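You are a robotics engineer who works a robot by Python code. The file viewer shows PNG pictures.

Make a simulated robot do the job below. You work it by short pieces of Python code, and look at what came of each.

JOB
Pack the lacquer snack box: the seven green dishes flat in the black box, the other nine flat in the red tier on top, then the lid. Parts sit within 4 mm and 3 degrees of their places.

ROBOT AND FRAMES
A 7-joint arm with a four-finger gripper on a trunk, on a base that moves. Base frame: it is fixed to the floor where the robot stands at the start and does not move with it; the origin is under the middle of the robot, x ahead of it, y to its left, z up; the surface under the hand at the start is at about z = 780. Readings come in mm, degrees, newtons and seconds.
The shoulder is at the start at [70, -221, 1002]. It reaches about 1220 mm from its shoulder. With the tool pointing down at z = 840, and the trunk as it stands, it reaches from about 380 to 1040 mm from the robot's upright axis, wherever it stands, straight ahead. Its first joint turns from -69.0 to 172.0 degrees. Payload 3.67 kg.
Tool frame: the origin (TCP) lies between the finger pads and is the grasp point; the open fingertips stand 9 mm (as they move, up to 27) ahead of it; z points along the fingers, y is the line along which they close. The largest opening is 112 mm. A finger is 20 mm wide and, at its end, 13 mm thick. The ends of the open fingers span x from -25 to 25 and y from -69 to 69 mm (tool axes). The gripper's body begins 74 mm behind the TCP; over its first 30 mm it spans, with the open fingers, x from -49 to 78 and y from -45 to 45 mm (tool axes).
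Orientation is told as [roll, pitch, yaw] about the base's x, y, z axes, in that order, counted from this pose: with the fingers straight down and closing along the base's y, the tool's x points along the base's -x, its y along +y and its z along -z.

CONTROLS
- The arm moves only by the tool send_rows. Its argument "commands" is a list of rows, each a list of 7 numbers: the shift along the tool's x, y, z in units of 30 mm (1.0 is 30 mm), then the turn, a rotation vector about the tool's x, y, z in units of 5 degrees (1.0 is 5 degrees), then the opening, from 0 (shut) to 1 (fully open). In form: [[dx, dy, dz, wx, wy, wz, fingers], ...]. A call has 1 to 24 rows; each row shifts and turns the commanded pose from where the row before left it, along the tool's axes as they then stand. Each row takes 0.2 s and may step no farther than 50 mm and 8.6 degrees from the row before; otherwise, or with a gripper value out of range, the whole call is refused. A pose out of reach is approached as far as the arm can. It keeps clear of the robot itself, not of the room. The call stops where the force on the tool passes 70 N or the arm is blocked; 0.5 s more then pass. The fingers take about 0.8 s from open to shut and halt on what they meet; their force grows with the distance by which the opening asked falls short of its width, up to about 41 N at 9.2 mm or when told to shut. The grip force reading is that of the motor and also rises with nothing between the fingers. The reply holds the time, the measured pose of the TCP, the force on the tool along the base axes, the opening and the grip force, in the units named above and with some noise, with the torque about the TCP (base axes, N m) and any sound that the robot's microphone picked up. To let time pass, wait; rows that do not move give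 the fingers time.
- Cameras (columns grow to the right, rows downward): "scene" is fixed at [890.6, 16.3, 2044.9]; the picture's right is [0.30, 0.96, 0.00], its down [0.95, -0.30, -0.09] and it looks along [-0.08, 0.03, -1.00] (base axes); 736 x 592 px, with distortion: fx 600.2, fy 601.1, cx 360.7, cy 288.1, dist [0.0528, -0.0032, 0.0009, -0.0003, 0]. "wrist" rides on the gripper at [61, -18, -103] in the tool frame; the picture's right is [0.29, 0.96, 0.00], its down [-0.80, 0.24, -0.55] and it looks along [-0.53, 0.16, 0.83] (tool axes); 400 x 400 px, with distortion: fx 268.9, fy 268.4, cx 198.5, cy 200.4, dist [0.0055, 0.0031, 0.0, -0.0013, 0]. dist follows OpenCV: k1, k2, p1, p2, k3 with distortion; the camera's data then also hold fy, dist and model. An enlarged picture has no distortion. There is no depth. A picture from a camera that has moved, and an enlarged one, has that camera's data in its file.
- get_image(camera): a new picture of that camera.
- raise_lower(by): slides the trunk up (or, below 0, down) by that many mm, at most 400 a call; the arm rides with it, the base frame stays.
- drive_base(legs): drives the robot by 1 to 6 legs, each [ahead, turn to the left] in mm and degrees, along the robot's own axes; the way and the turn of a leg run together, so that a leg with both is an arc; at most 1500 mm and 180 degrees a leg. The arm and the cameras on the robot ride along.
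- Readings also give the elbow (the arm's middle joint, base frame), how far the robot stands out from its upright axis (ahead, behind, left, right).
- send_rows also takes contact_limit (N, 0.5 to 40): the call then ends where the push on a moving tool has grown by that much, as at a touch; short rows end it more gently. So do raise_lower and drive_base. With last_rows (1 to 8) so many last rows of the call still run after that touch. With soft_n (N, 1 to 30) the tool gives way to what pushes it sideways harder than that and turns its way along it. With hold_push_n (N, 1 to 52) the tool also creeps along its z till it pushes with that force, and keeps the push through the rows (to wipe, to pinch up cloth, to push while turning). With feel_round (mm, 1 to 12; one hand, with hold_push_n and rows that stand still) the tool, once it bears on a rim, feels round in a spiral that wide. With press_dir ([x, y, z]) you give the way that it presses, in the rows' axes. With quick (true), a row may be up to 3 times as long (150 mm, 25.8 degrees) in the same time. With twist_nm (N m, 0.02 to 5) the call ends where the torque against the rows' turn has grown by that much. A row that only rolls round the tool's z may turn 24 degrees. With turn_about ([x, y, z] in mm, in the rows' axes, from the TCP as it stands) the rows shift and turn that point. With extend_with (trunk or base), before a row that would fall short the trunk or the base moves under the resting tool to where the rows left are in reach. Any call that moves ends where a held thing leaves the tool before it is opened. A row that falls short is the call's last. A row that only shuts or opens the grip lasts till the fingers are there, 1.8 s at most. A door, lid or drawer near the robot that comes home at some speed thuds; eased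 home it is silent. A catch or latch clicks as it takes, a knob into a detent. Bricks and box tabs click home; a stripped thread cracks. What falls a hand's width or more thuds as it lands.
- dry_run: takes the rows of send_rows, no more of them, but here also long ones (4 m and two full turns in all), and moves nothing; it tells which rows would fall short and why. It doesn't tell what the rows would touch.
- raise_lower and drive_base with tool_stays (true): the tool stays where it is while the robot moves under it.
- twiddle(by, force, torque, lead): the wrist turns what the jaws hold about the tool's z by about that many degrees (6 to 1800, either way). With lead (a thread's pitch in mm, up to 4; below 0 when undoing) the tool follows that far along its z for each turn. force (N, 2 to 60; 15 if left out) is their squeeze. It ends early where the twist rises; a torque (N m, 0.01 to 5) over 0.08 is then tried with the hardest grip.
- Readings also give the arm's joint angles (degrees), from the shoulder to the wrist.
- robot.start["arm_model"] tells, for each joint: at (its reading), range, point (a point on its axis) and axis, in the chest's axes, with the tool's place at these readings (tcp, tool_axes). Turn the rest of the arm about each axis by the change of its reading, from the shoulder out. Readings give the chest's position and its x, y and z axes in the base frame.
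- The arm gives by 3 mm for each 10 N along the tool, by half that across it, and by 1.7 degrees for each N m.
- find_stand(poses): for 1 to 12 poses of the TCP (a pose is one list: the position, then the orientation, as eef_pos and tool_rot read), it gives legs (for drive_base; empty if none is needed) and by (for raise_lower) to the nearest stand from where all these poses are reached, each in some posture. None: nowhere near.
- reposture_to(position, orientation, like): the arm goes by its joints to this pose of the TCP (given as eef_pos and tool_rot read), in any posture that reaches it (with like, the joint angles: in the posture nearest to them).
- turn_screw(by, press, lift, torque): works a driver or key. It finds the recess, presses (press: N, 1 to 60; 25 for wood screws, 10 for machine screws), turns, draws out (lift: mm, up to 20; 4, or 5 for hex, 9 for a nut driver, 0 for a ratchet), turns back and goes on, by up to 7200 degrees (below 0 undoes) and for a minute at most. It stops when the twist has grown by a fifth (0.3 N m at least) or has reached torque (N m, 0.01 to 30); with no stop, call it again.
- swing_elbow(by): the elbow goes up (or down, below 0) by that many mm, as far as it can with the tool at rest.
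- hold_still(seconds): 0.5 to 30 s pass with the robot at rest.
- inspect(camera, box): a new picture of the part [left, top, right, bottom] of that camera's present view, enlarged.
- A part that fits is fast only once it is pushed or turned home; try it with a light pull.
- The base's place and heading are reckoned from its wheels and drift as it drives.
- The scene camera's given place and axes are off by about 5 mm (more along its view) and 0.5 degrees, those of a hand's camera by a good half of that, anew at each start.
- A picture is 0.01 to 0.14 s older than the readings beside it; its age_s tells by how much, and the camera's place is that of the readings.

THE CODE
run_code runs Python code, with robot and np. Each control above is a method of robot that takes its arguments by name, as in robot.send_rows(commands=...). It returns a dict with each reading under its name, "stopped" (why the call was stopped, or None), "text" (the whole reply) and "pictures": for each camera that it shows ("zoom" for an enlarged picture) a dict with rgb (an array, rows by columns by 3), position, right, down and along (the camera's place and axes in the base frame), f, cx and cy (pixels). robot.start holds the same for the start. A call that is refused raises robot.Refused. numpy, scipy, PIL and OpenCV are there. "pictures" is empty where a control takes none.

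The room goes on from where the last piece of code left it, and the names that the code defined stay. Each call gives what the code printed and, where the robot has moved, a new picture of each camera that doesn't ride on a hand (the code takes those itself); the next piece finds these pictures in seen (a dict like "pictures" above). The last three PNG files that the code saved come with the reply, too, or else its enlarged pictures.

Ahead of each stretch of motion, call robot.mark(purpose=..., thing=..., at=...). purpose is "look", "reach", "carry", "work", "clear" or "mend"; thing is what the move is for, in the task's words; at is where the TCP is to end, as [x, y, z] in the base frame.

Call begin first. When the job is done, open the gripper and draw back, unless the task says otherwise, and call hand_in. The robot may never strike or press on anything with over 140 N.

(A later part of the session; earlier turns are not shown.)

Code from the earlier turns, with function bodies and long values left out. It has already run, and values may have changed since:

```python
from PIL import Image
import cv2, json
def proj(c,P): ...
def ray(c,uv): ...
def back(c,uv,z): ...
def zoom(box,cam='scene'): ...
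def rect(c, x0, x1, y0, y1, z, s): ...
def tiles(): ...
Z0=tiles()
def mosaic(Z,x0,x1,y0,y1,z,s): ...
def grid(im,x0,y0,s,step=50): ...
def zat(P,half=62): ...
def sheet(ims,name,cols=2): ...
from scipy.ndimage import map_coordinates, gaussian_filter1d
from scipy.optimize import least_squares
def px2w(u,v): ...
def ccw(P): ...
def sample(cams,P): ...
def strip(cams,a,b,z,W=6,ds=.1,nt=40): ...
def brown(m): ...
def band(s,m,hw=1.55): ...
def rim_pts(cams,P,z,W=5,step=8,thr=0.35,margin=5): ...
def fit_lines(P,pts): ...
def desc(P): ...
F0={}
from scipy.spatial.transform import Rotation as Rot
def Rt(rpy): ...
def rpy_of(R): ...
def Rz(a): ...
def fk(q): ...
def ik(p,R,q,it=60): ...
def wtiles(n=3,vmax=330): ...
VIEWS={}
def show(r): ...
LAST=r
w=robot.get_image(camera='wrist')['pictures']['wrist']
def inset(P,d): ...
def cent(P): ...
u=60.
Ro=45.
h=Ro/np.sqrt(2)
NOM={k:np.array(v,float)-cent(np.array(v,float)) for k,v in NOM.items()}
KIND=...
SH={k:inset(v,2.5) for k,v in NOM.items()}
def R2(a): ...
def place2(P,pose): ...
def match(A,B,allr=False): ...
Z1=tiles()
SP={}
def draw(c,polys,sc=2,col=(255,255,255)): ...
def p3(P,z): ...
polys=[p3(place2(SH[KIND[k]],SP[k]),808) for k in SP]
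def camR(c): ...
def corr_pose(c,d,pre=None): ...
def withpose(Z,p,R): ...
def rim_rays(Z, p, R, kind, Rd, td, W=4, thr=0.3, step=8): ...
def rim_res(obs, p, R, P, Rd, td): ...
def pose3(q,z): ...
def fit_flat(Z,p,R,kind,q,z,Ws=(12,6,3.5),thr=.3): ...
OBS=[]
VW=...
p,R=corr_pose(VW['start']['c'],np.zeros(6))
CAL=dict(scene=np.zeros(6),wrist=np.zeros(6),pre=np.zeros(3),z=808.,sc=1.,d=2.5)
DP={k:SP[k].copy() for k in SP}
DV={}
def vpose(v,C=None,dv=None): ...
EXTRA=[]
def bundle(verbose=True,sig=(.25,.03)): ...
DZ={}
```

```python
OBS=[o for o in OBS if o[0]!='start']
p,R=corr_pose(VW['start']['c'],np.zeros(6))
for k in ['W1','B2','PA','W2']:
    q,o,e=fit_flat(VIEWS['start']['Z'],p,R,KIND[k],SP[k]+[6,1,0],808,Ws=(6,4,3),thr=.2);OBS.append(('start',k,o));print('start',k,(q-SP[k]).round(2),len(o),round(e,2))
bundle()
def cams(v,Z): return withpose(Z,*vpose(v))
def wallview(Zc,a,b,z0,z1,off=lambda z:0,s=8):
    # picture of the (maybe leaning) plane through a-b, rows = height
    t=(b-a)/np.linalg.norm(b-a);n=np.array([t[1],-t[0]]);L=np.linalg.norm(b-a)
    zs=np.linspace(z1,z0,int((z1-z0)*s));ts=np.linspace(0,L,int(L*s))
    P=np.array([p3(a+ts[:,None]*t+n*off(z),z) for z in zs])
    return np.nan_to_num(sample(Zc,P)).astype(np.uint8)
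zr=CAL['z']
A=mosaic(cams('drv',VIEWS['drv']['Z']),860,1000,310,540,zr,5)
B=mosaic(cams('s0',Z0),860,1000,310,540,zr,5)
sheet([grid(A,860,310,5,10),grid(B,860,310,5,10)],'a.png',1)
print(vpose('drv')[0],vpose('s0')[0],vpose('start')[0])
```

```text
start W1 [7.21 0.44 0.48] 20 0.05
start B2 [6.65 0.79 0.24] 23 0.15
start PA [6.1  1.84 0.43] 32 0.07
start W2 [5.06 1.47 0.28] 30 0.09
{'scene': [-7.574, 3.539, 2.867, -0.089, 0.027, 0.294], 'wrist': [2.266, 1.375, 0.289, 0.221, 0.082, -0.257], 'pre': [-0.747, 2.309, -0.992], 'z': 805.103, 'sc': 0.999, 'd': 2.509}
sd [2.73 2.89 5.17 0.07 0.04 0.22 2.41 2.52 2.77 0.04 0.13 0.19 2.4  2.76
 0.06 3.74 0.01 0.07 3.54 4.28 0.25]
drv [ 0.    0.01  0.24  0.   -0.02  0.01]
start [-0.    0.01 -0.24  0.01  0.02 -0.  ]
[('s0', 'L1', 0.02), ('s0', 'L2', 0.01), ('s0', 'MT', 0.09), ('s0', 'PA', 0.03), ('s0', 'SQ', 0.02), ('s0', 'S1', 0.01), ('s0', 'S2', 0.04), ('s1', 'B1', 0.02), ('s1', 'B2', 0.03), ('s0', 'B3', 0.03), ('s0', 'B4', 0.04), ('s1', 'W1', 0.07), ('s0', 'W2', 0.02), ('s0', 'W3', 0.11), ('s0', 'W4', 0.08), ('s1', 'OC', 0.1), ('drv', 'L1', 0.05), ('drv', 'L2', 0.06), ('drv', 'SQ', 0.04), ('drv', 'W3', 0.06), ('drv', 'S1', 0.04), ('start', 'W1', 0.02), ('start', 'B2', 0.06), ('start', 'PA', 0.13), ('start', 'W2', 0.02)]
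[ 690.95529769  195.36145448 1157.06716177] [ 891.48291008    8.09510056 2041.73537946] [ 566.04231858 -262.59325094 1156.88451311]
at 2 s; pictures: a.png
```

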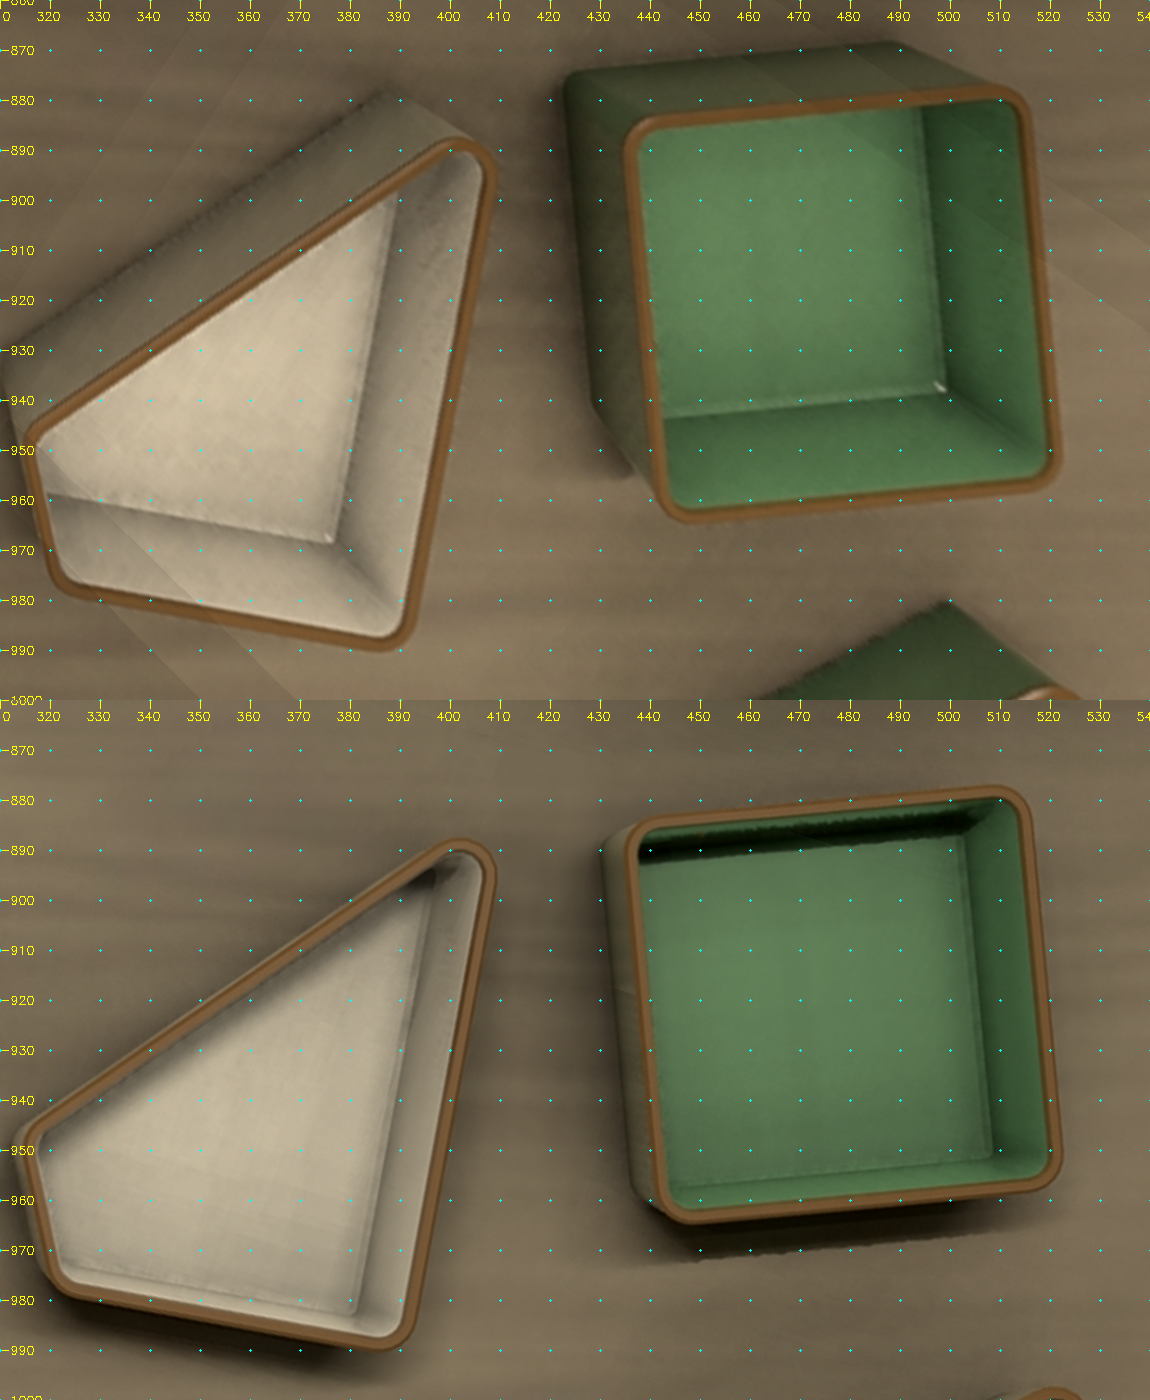

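```python
ZV={'s0':Z0,'s1':Z1,'drv':VIEWS['drv']['Z'],'start':VIEWS['start']['Z']}
def wallplot(obs,name,zr):
    rows=[]
    for v,k,o in obs:
        if len(o)==0:continue
        Zc=cams(v,ZV[v]);P=place2(SH[KIND[k[:2]]],DP[k]);pc=Zc[0]['position']
        for j in range(len(P)):
            a,b=P[j],P[(j+1)%len(P)];L=np.linalg.norm(b-a)
            if L<60 or (o[:,0]==j).sum()<6:continue
            t=(b-a)/L;n=np.array([t[1],-t[0]]);m=(a+b)/2
            tan=(m-pc[:2])@n/(pc[2]-zr)
            s,I=strip(Zc,m-6*t,m+6*t,zr,W=28,nt=20,ds=.05)
            rows.append((tan,np.nan_to_num(I.mean(0)),v,k,pc[2]-zr))
    im=np.full((1300,1300,3),30,np.uint8)
    for tan,pr,v,k,H in rows:
        y=int(650+tan*600)
        if 5<y<1295:
            g=np.abs(gaussian_filter1d(np.log(pr.sum(1)+9),3,order=1))*20*900
            im[y-5:y,80:80+len(pr)]=np.clip(pr*1.4,0,255)
            im[y:y+5,80:80+len(pr)]=np.clip(g,0,255)[:,None]
            cv2.putText(im,f'{v} {k}',(1210,y+4),0,.35,(255,255,0),1)
    for x in range(-28,29,2):
        cv2.putText(im,str(x),(74+int((x+28)*20),14),0,.35,(255,255,0),1);im[20::10,80+int((x+28)*20)]=(0,255,255)
    for t in np.arange(-1,1.01,.1): cv2.putText(im,f'{t:.1f}',(10,int(654+t*600)),0,.4,(255,255,0),1)
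    Image.fromarray(im).save(name);return rows
rows=wallplot(OBS,'a.png',CAL['z'])
```

```text
at 2 s; pictures: a.png
```

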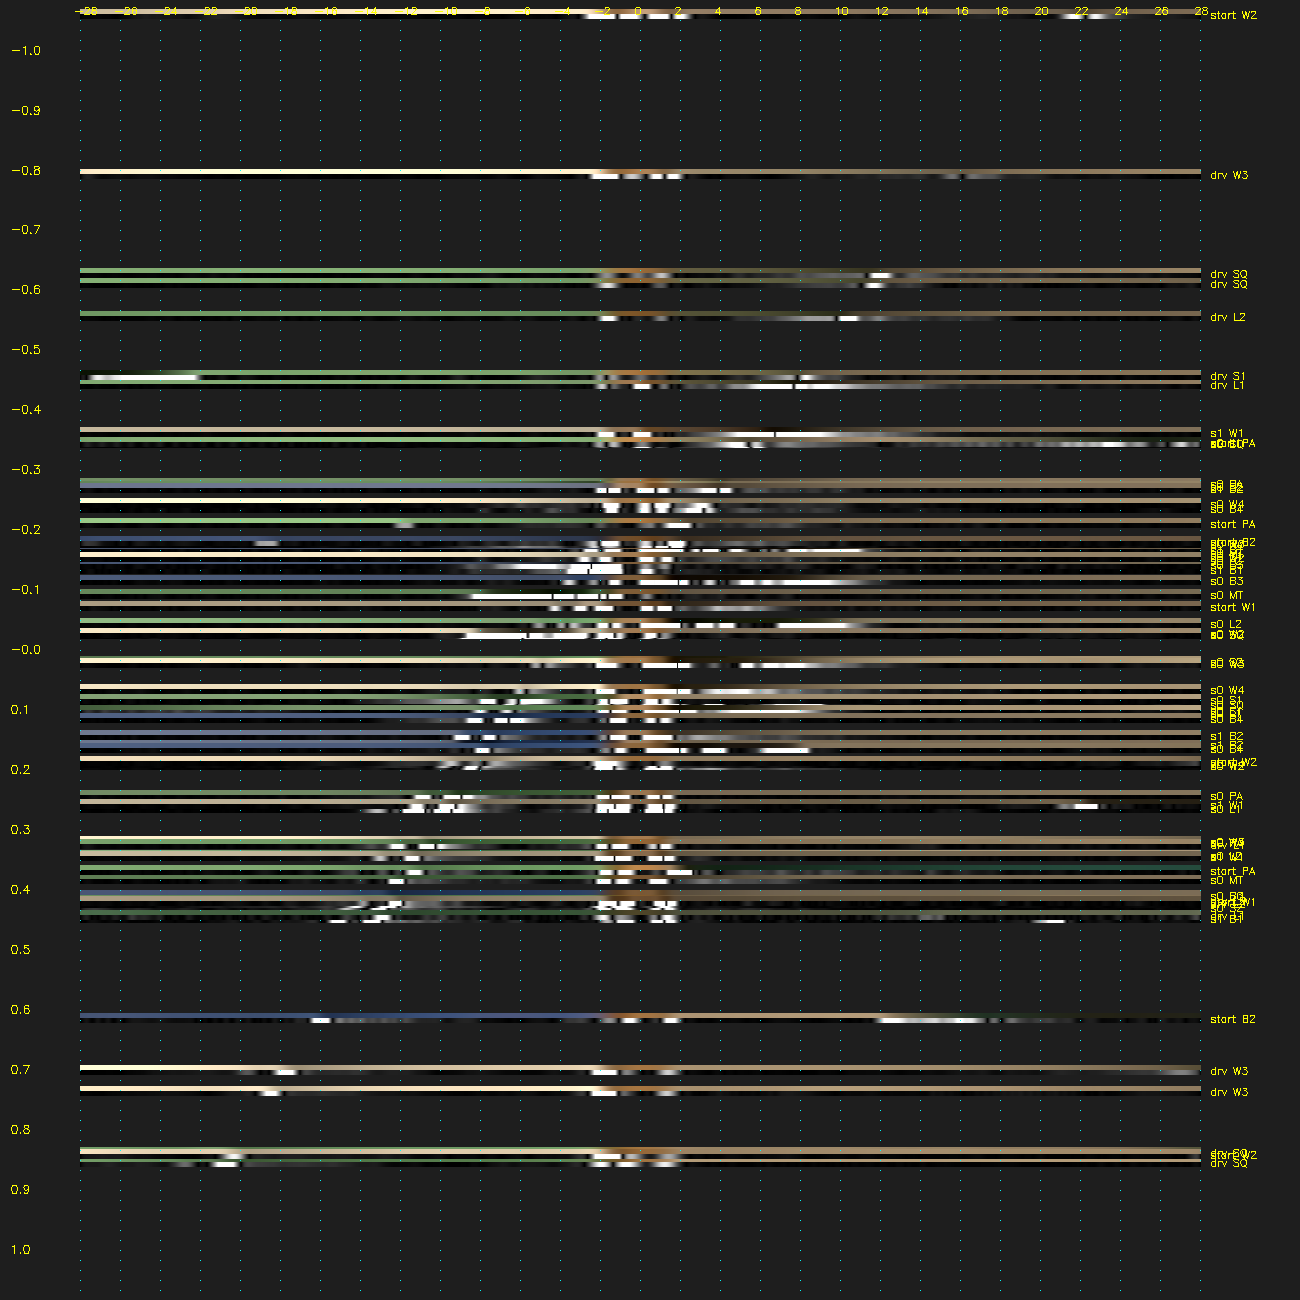

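```python
A=mosaic(cams('drv',ZV['drv']),560,850,0,290,822,3.2)
B=mosaic(cams('s0',Z0),560,850,0,290,822,3.2)
sheet([grid(A,560,0,3.2,10*2),grid(B,560,0,3.2,20)],'a.png',2)
A=mosaic(cams('start',ZV['start']),550,840,-300,-10,822,3.2)
B=mosaic(cams('s1',Z1),550,840,-300,-10,822,3.2)
sheet([grid(A,550,-300,3.2,20),grid(B,550,-300,3.2,20)],'b.png',2)
A=mosaic(cams('start',ZV['start']),860,1150,-160,130,795,3.2)
B=mosaic(cams('s1',Z1),860,1150,-160,130,795,3.2)
sheet([grid(A,860,-160,3.2,20),grid(B,860,-160,3.2,20)],'c.png',2)
```

```text
at 2 s; pictures: a.png, b.png, c.png
```

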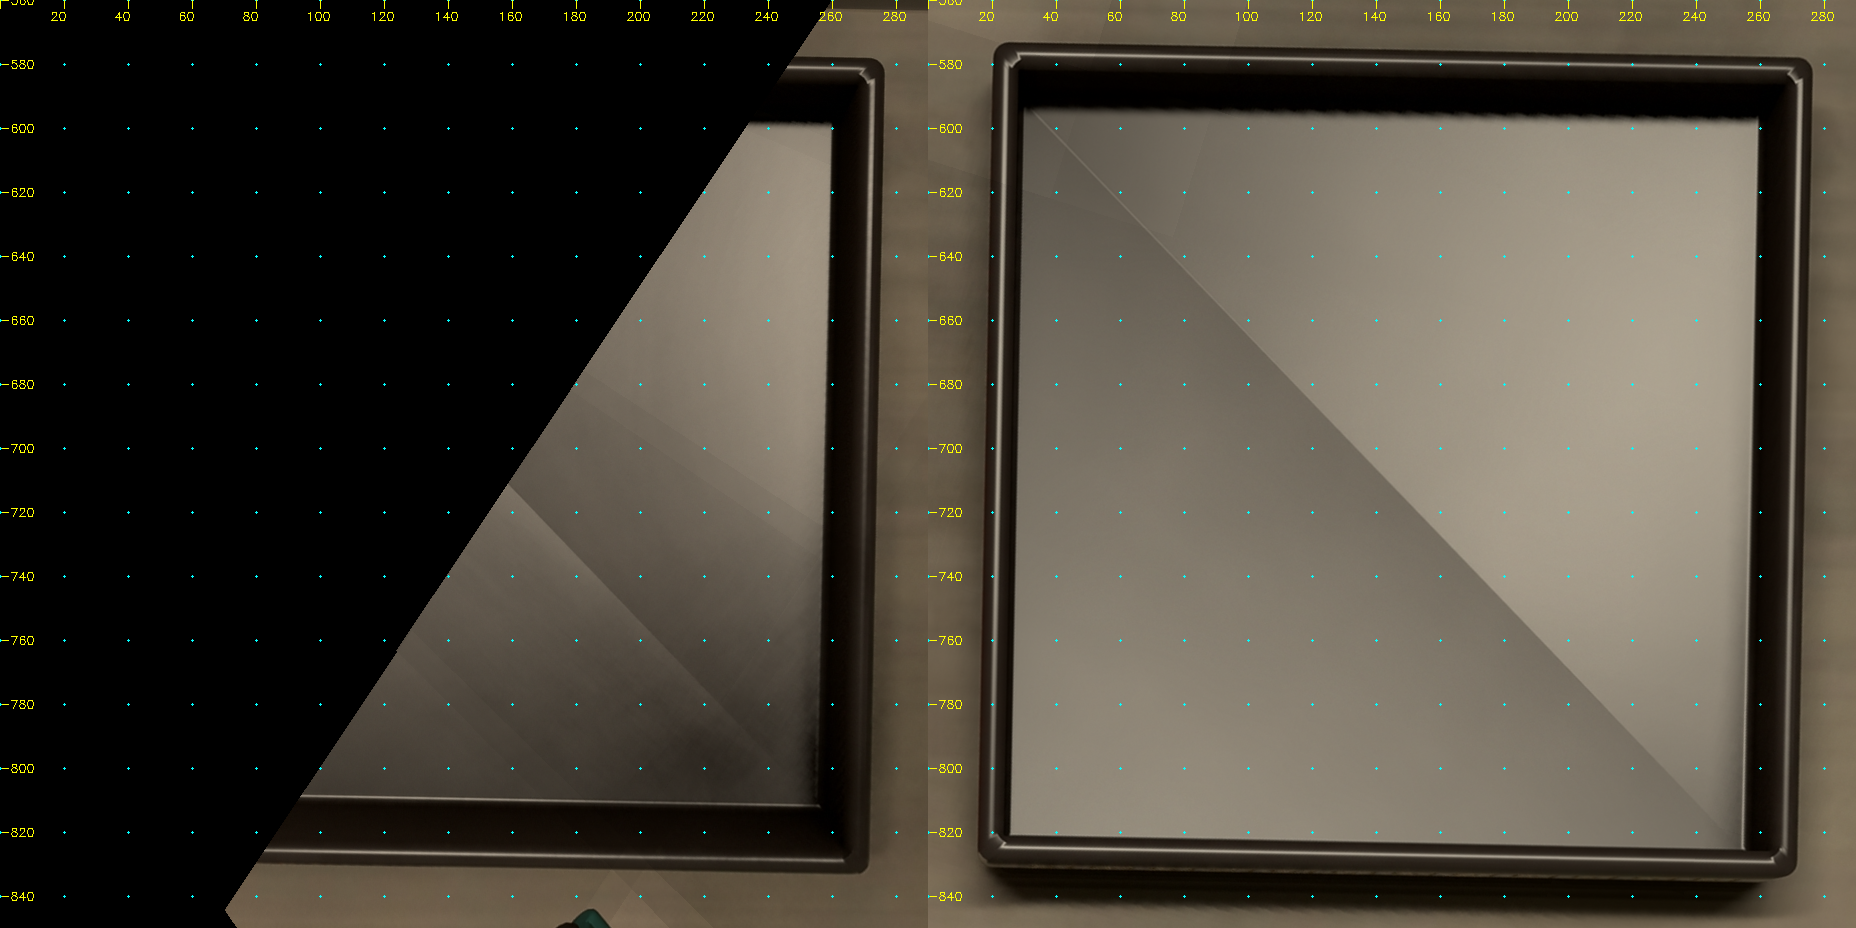

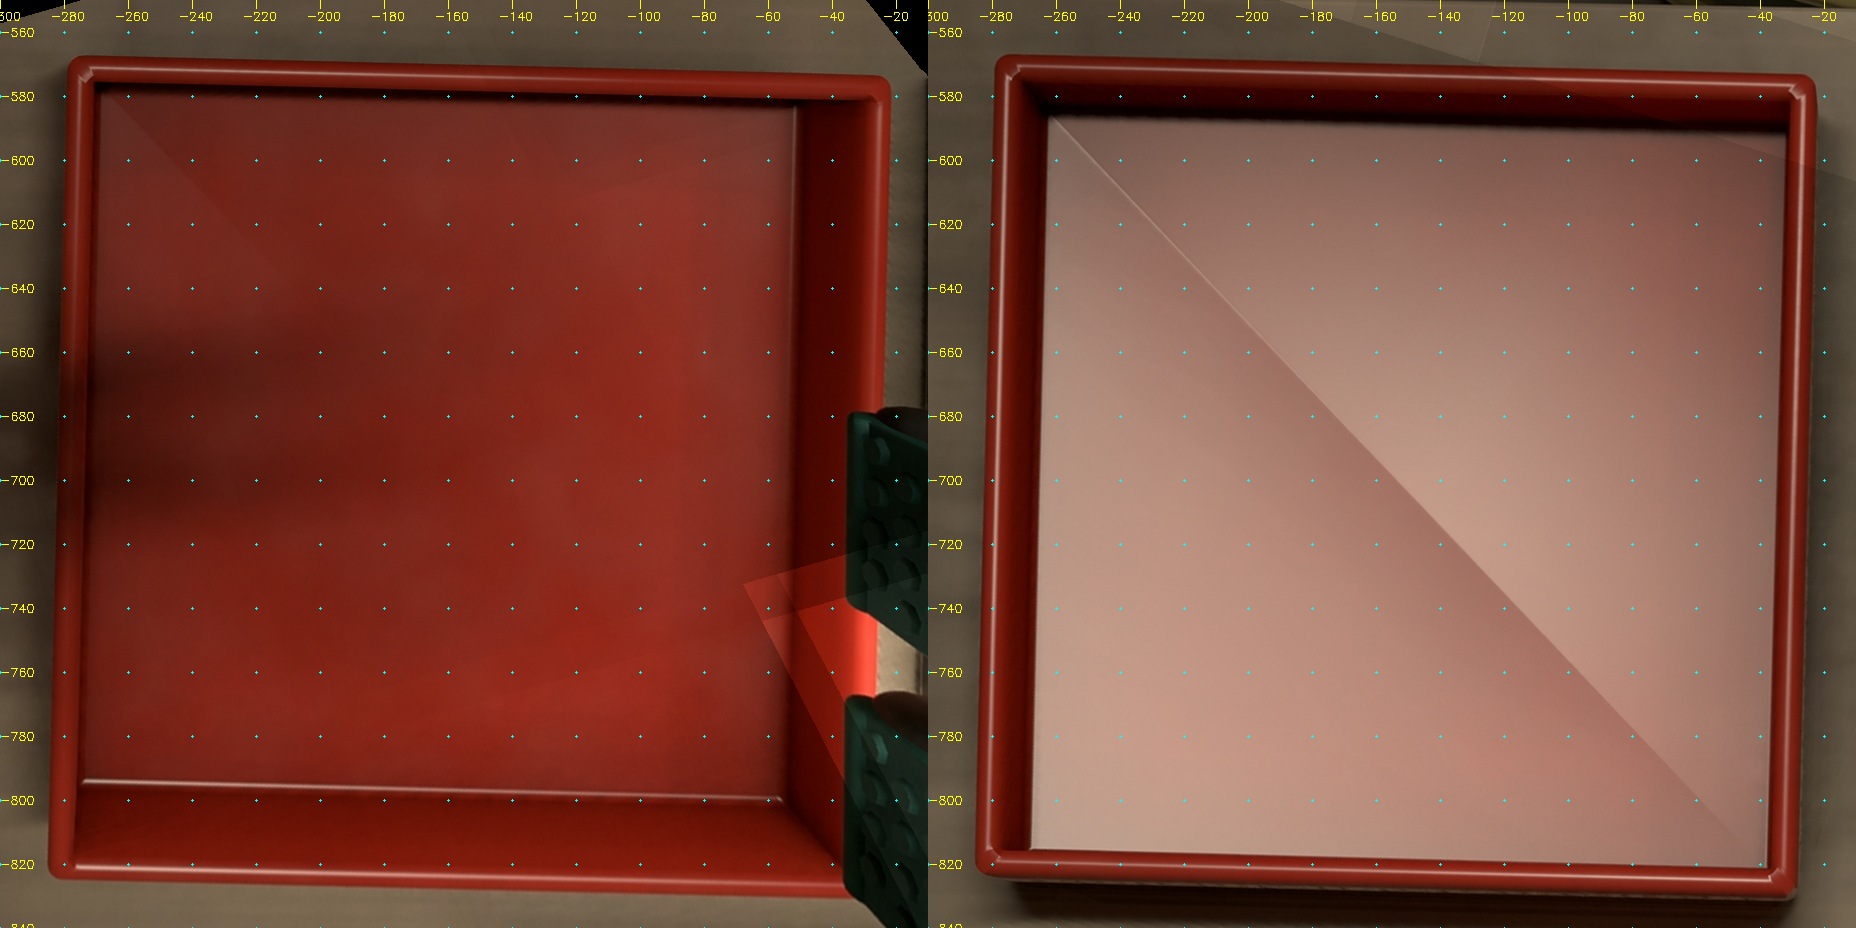

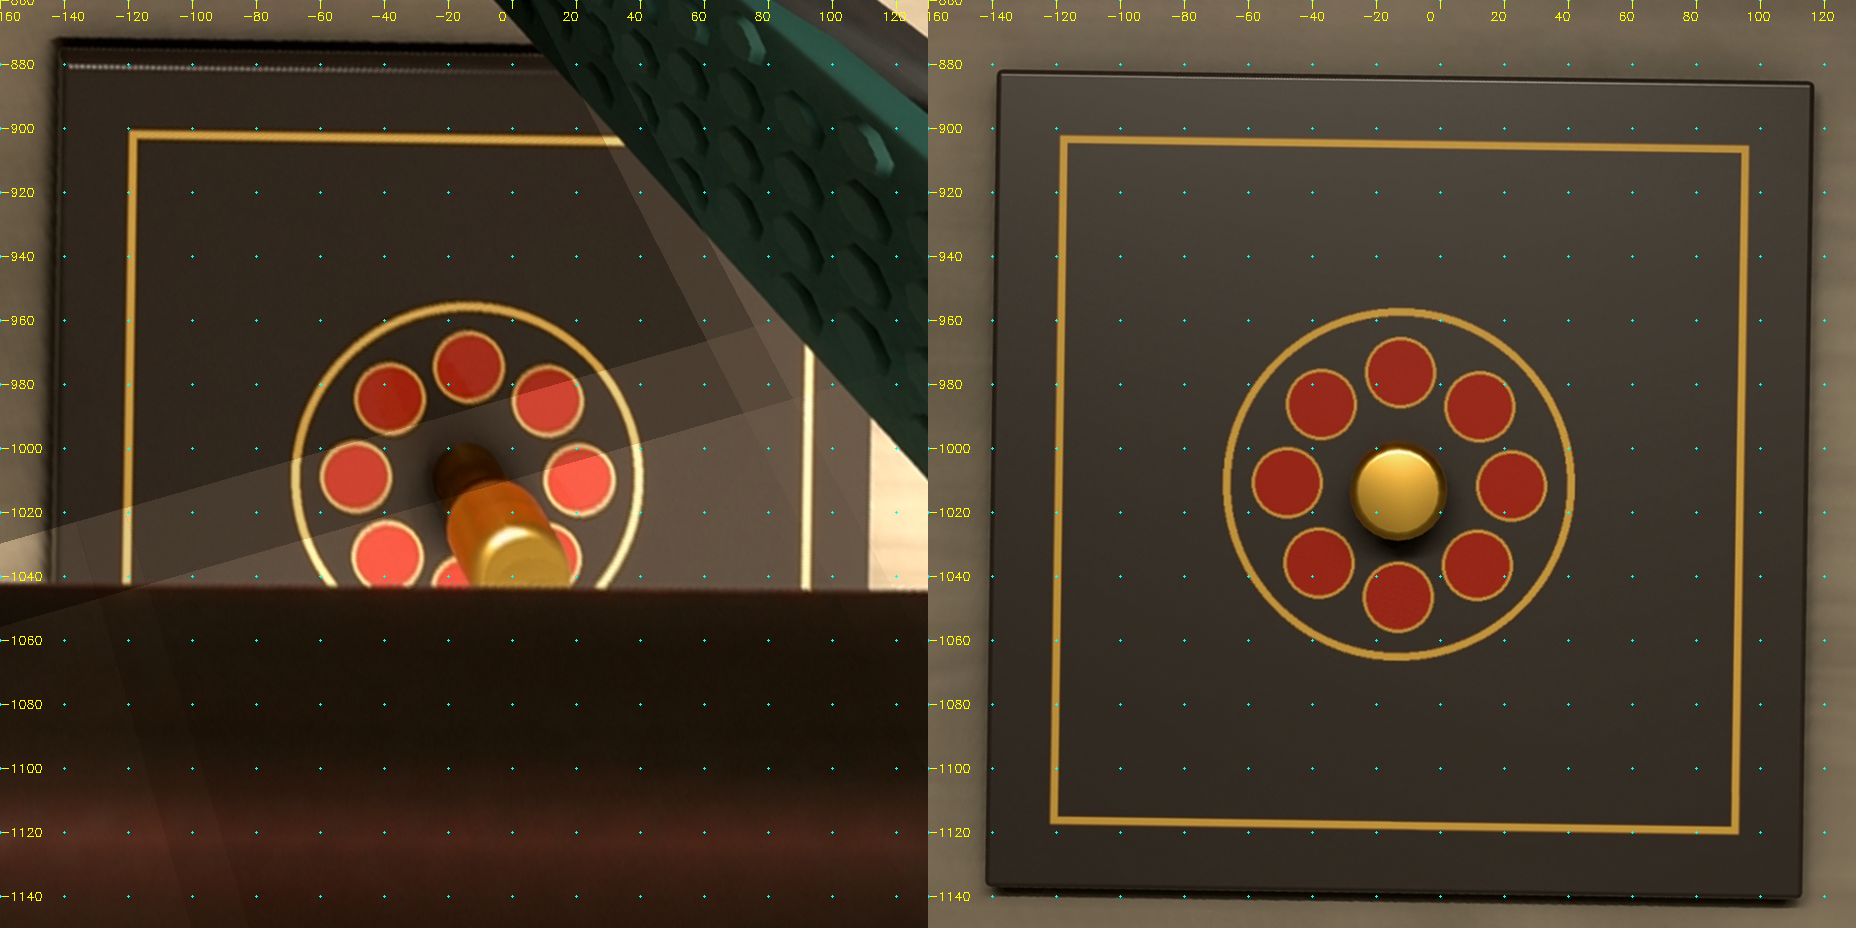

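```python
a=zoom([420,150,520,250])['rgb']
b=zoom([180,180,230,250])['rgb']
g=lambda im:(255*(im/255.)**.55).astype(np.uint8)
sheet([g(a),g(zat([560,-300,800])['rgb'])*0+g(Z0[8]['rgb']),g(Z0[7]['rgb']),g(Z0[15]['rgb'])],'a.png')
sheet([cv2.resize(g(zoom(b,'wrist')['rgb']),(700,700),interpolation=cv2.INTER_CUBIC) for b in ([0,80,100,180],[300,160,400,260],[20,140,120,240],[270,210,370,310])],'b.png')
```

```text
at 2 s; pictures: a.png, b.png
```

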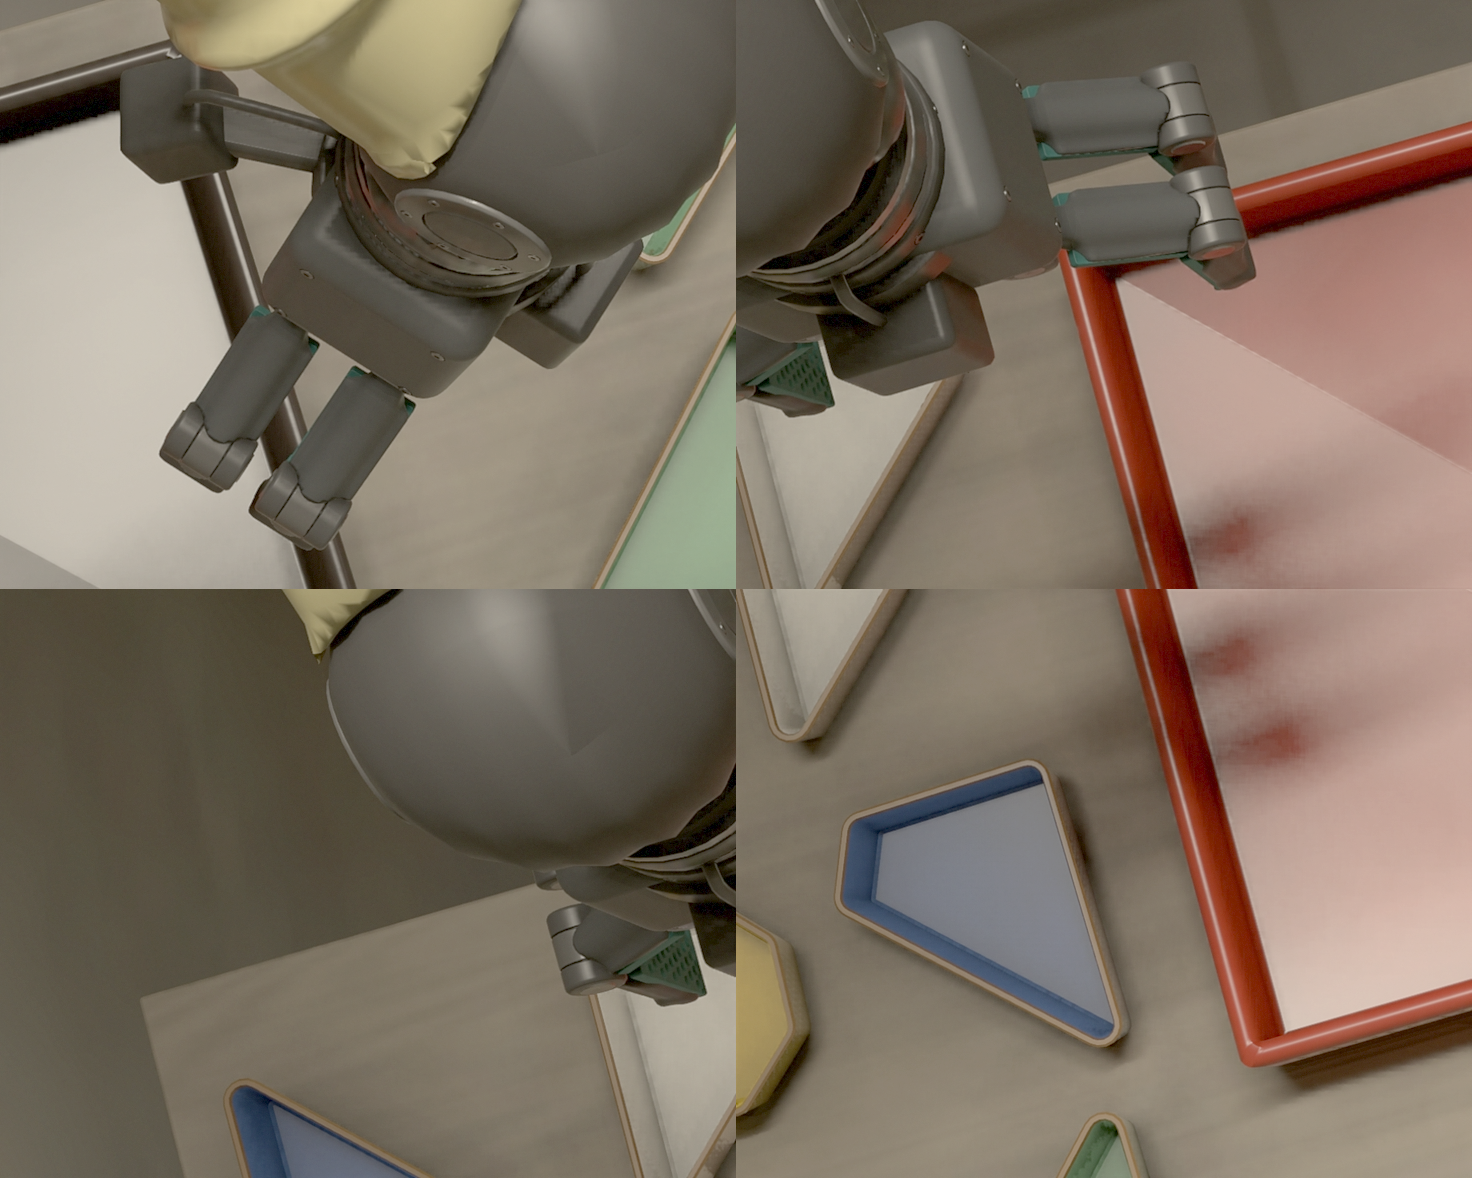

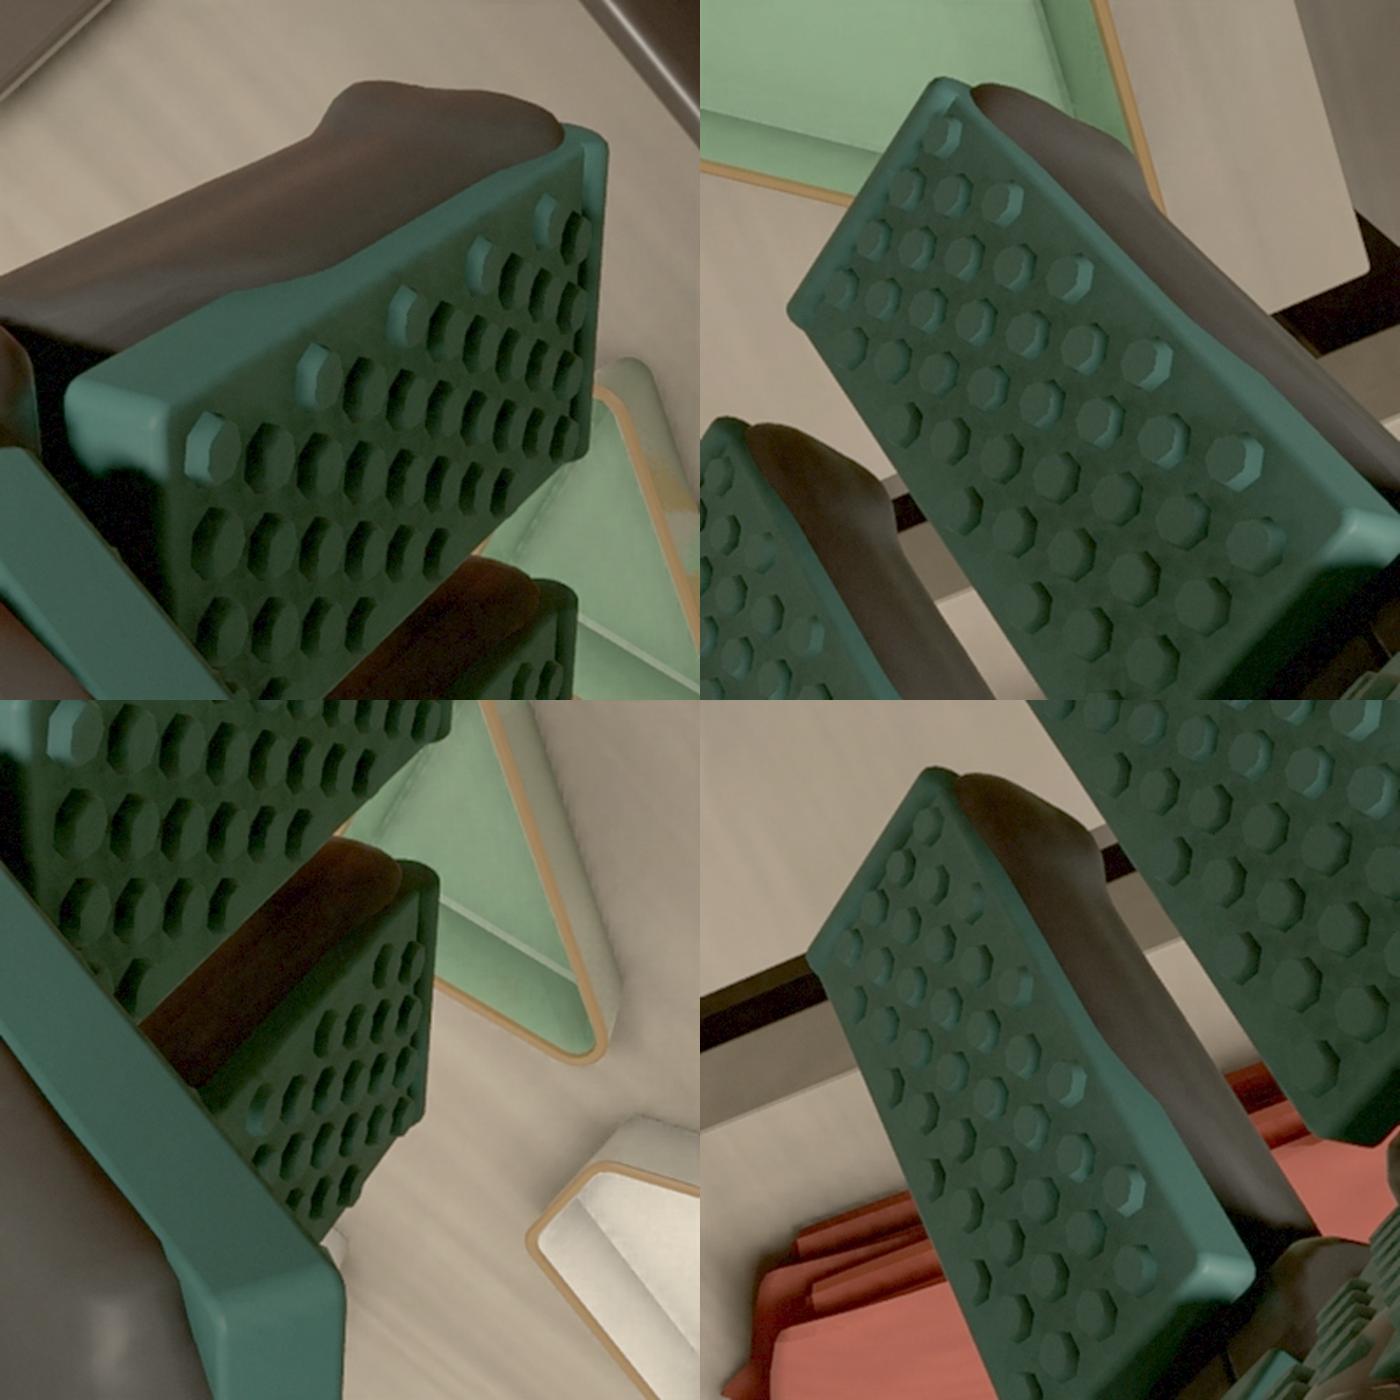

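```python
MS=[]
def addmount(r,c):
    R=Rt(r['tool_rot']);MS.append((R.T@(c['position']-r['eef_pos']),R.T@camR(c)))
    global MT_,MR_
    MT_=np.mean([m[0] for m in MS],0);MR_=Rot.from_matrix([m[1] for m in MS]).mean().as_matrix()
addmount(robot.start,VW['start']['c']);addmount(LAST,VW['drv']['c'])
print([m[0].round(1) for m in MS])
def toolpose(c):
    R=camR(c)@MR_.T;return c['position']-R@MT_,R
def toolcams(Z):
    d=CAL['wrist'];return withpose(Z,MT_+MR_@d[:3],MR_@Rot.from_rotvec(np.radians(d[3:])).as_matrix())
def padview(Z,y,s=10,x0=-35,x1=35,z0=-35,z1=35):
    xs=x0+(np.arange((x1-x0)*s)+.5)/s;zs=z0+(np.arange((z1-z0)*s)+.5)/s
    X,Zz=np.meshgrid(xs,zs);I=np.nan_to_num(sample(toolcams(Z),np.stack([X,np.full(X.shape,y),Zz],-1)))
    im=(255*(I/255)**.55).astype(np.uint8)
    for x in range(x0+5,x1,5):
        cv2.putText(im,str(x),((x-x0)*s-10,12),0,.4,(255,255,0),1)
        for z in range(z0+5,z1,5): cv2.circle(im,((x-x0)*s,(z-z0)*s),1,(255,255,0),-1)
    for z in range(z0+5,z1,5): cv2.putText(im,str(z),(2,(z-z0)*s+4),0,.4,(255,255,0),1)
    return im
print(toolcams(ZV['drv'])[0]['position'])
sheet([padview(ZV['drv'],-56,12),padview(ZV['drv'],56,12)],'a.png')
```

```text
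[array([  59.6,  -19.8, -104.1]), array([  58.4,  -18.6, -102.5])]
[  58.39528077  -16.64568549 -103.82402506]
at 2 s; pictures: a.png
```

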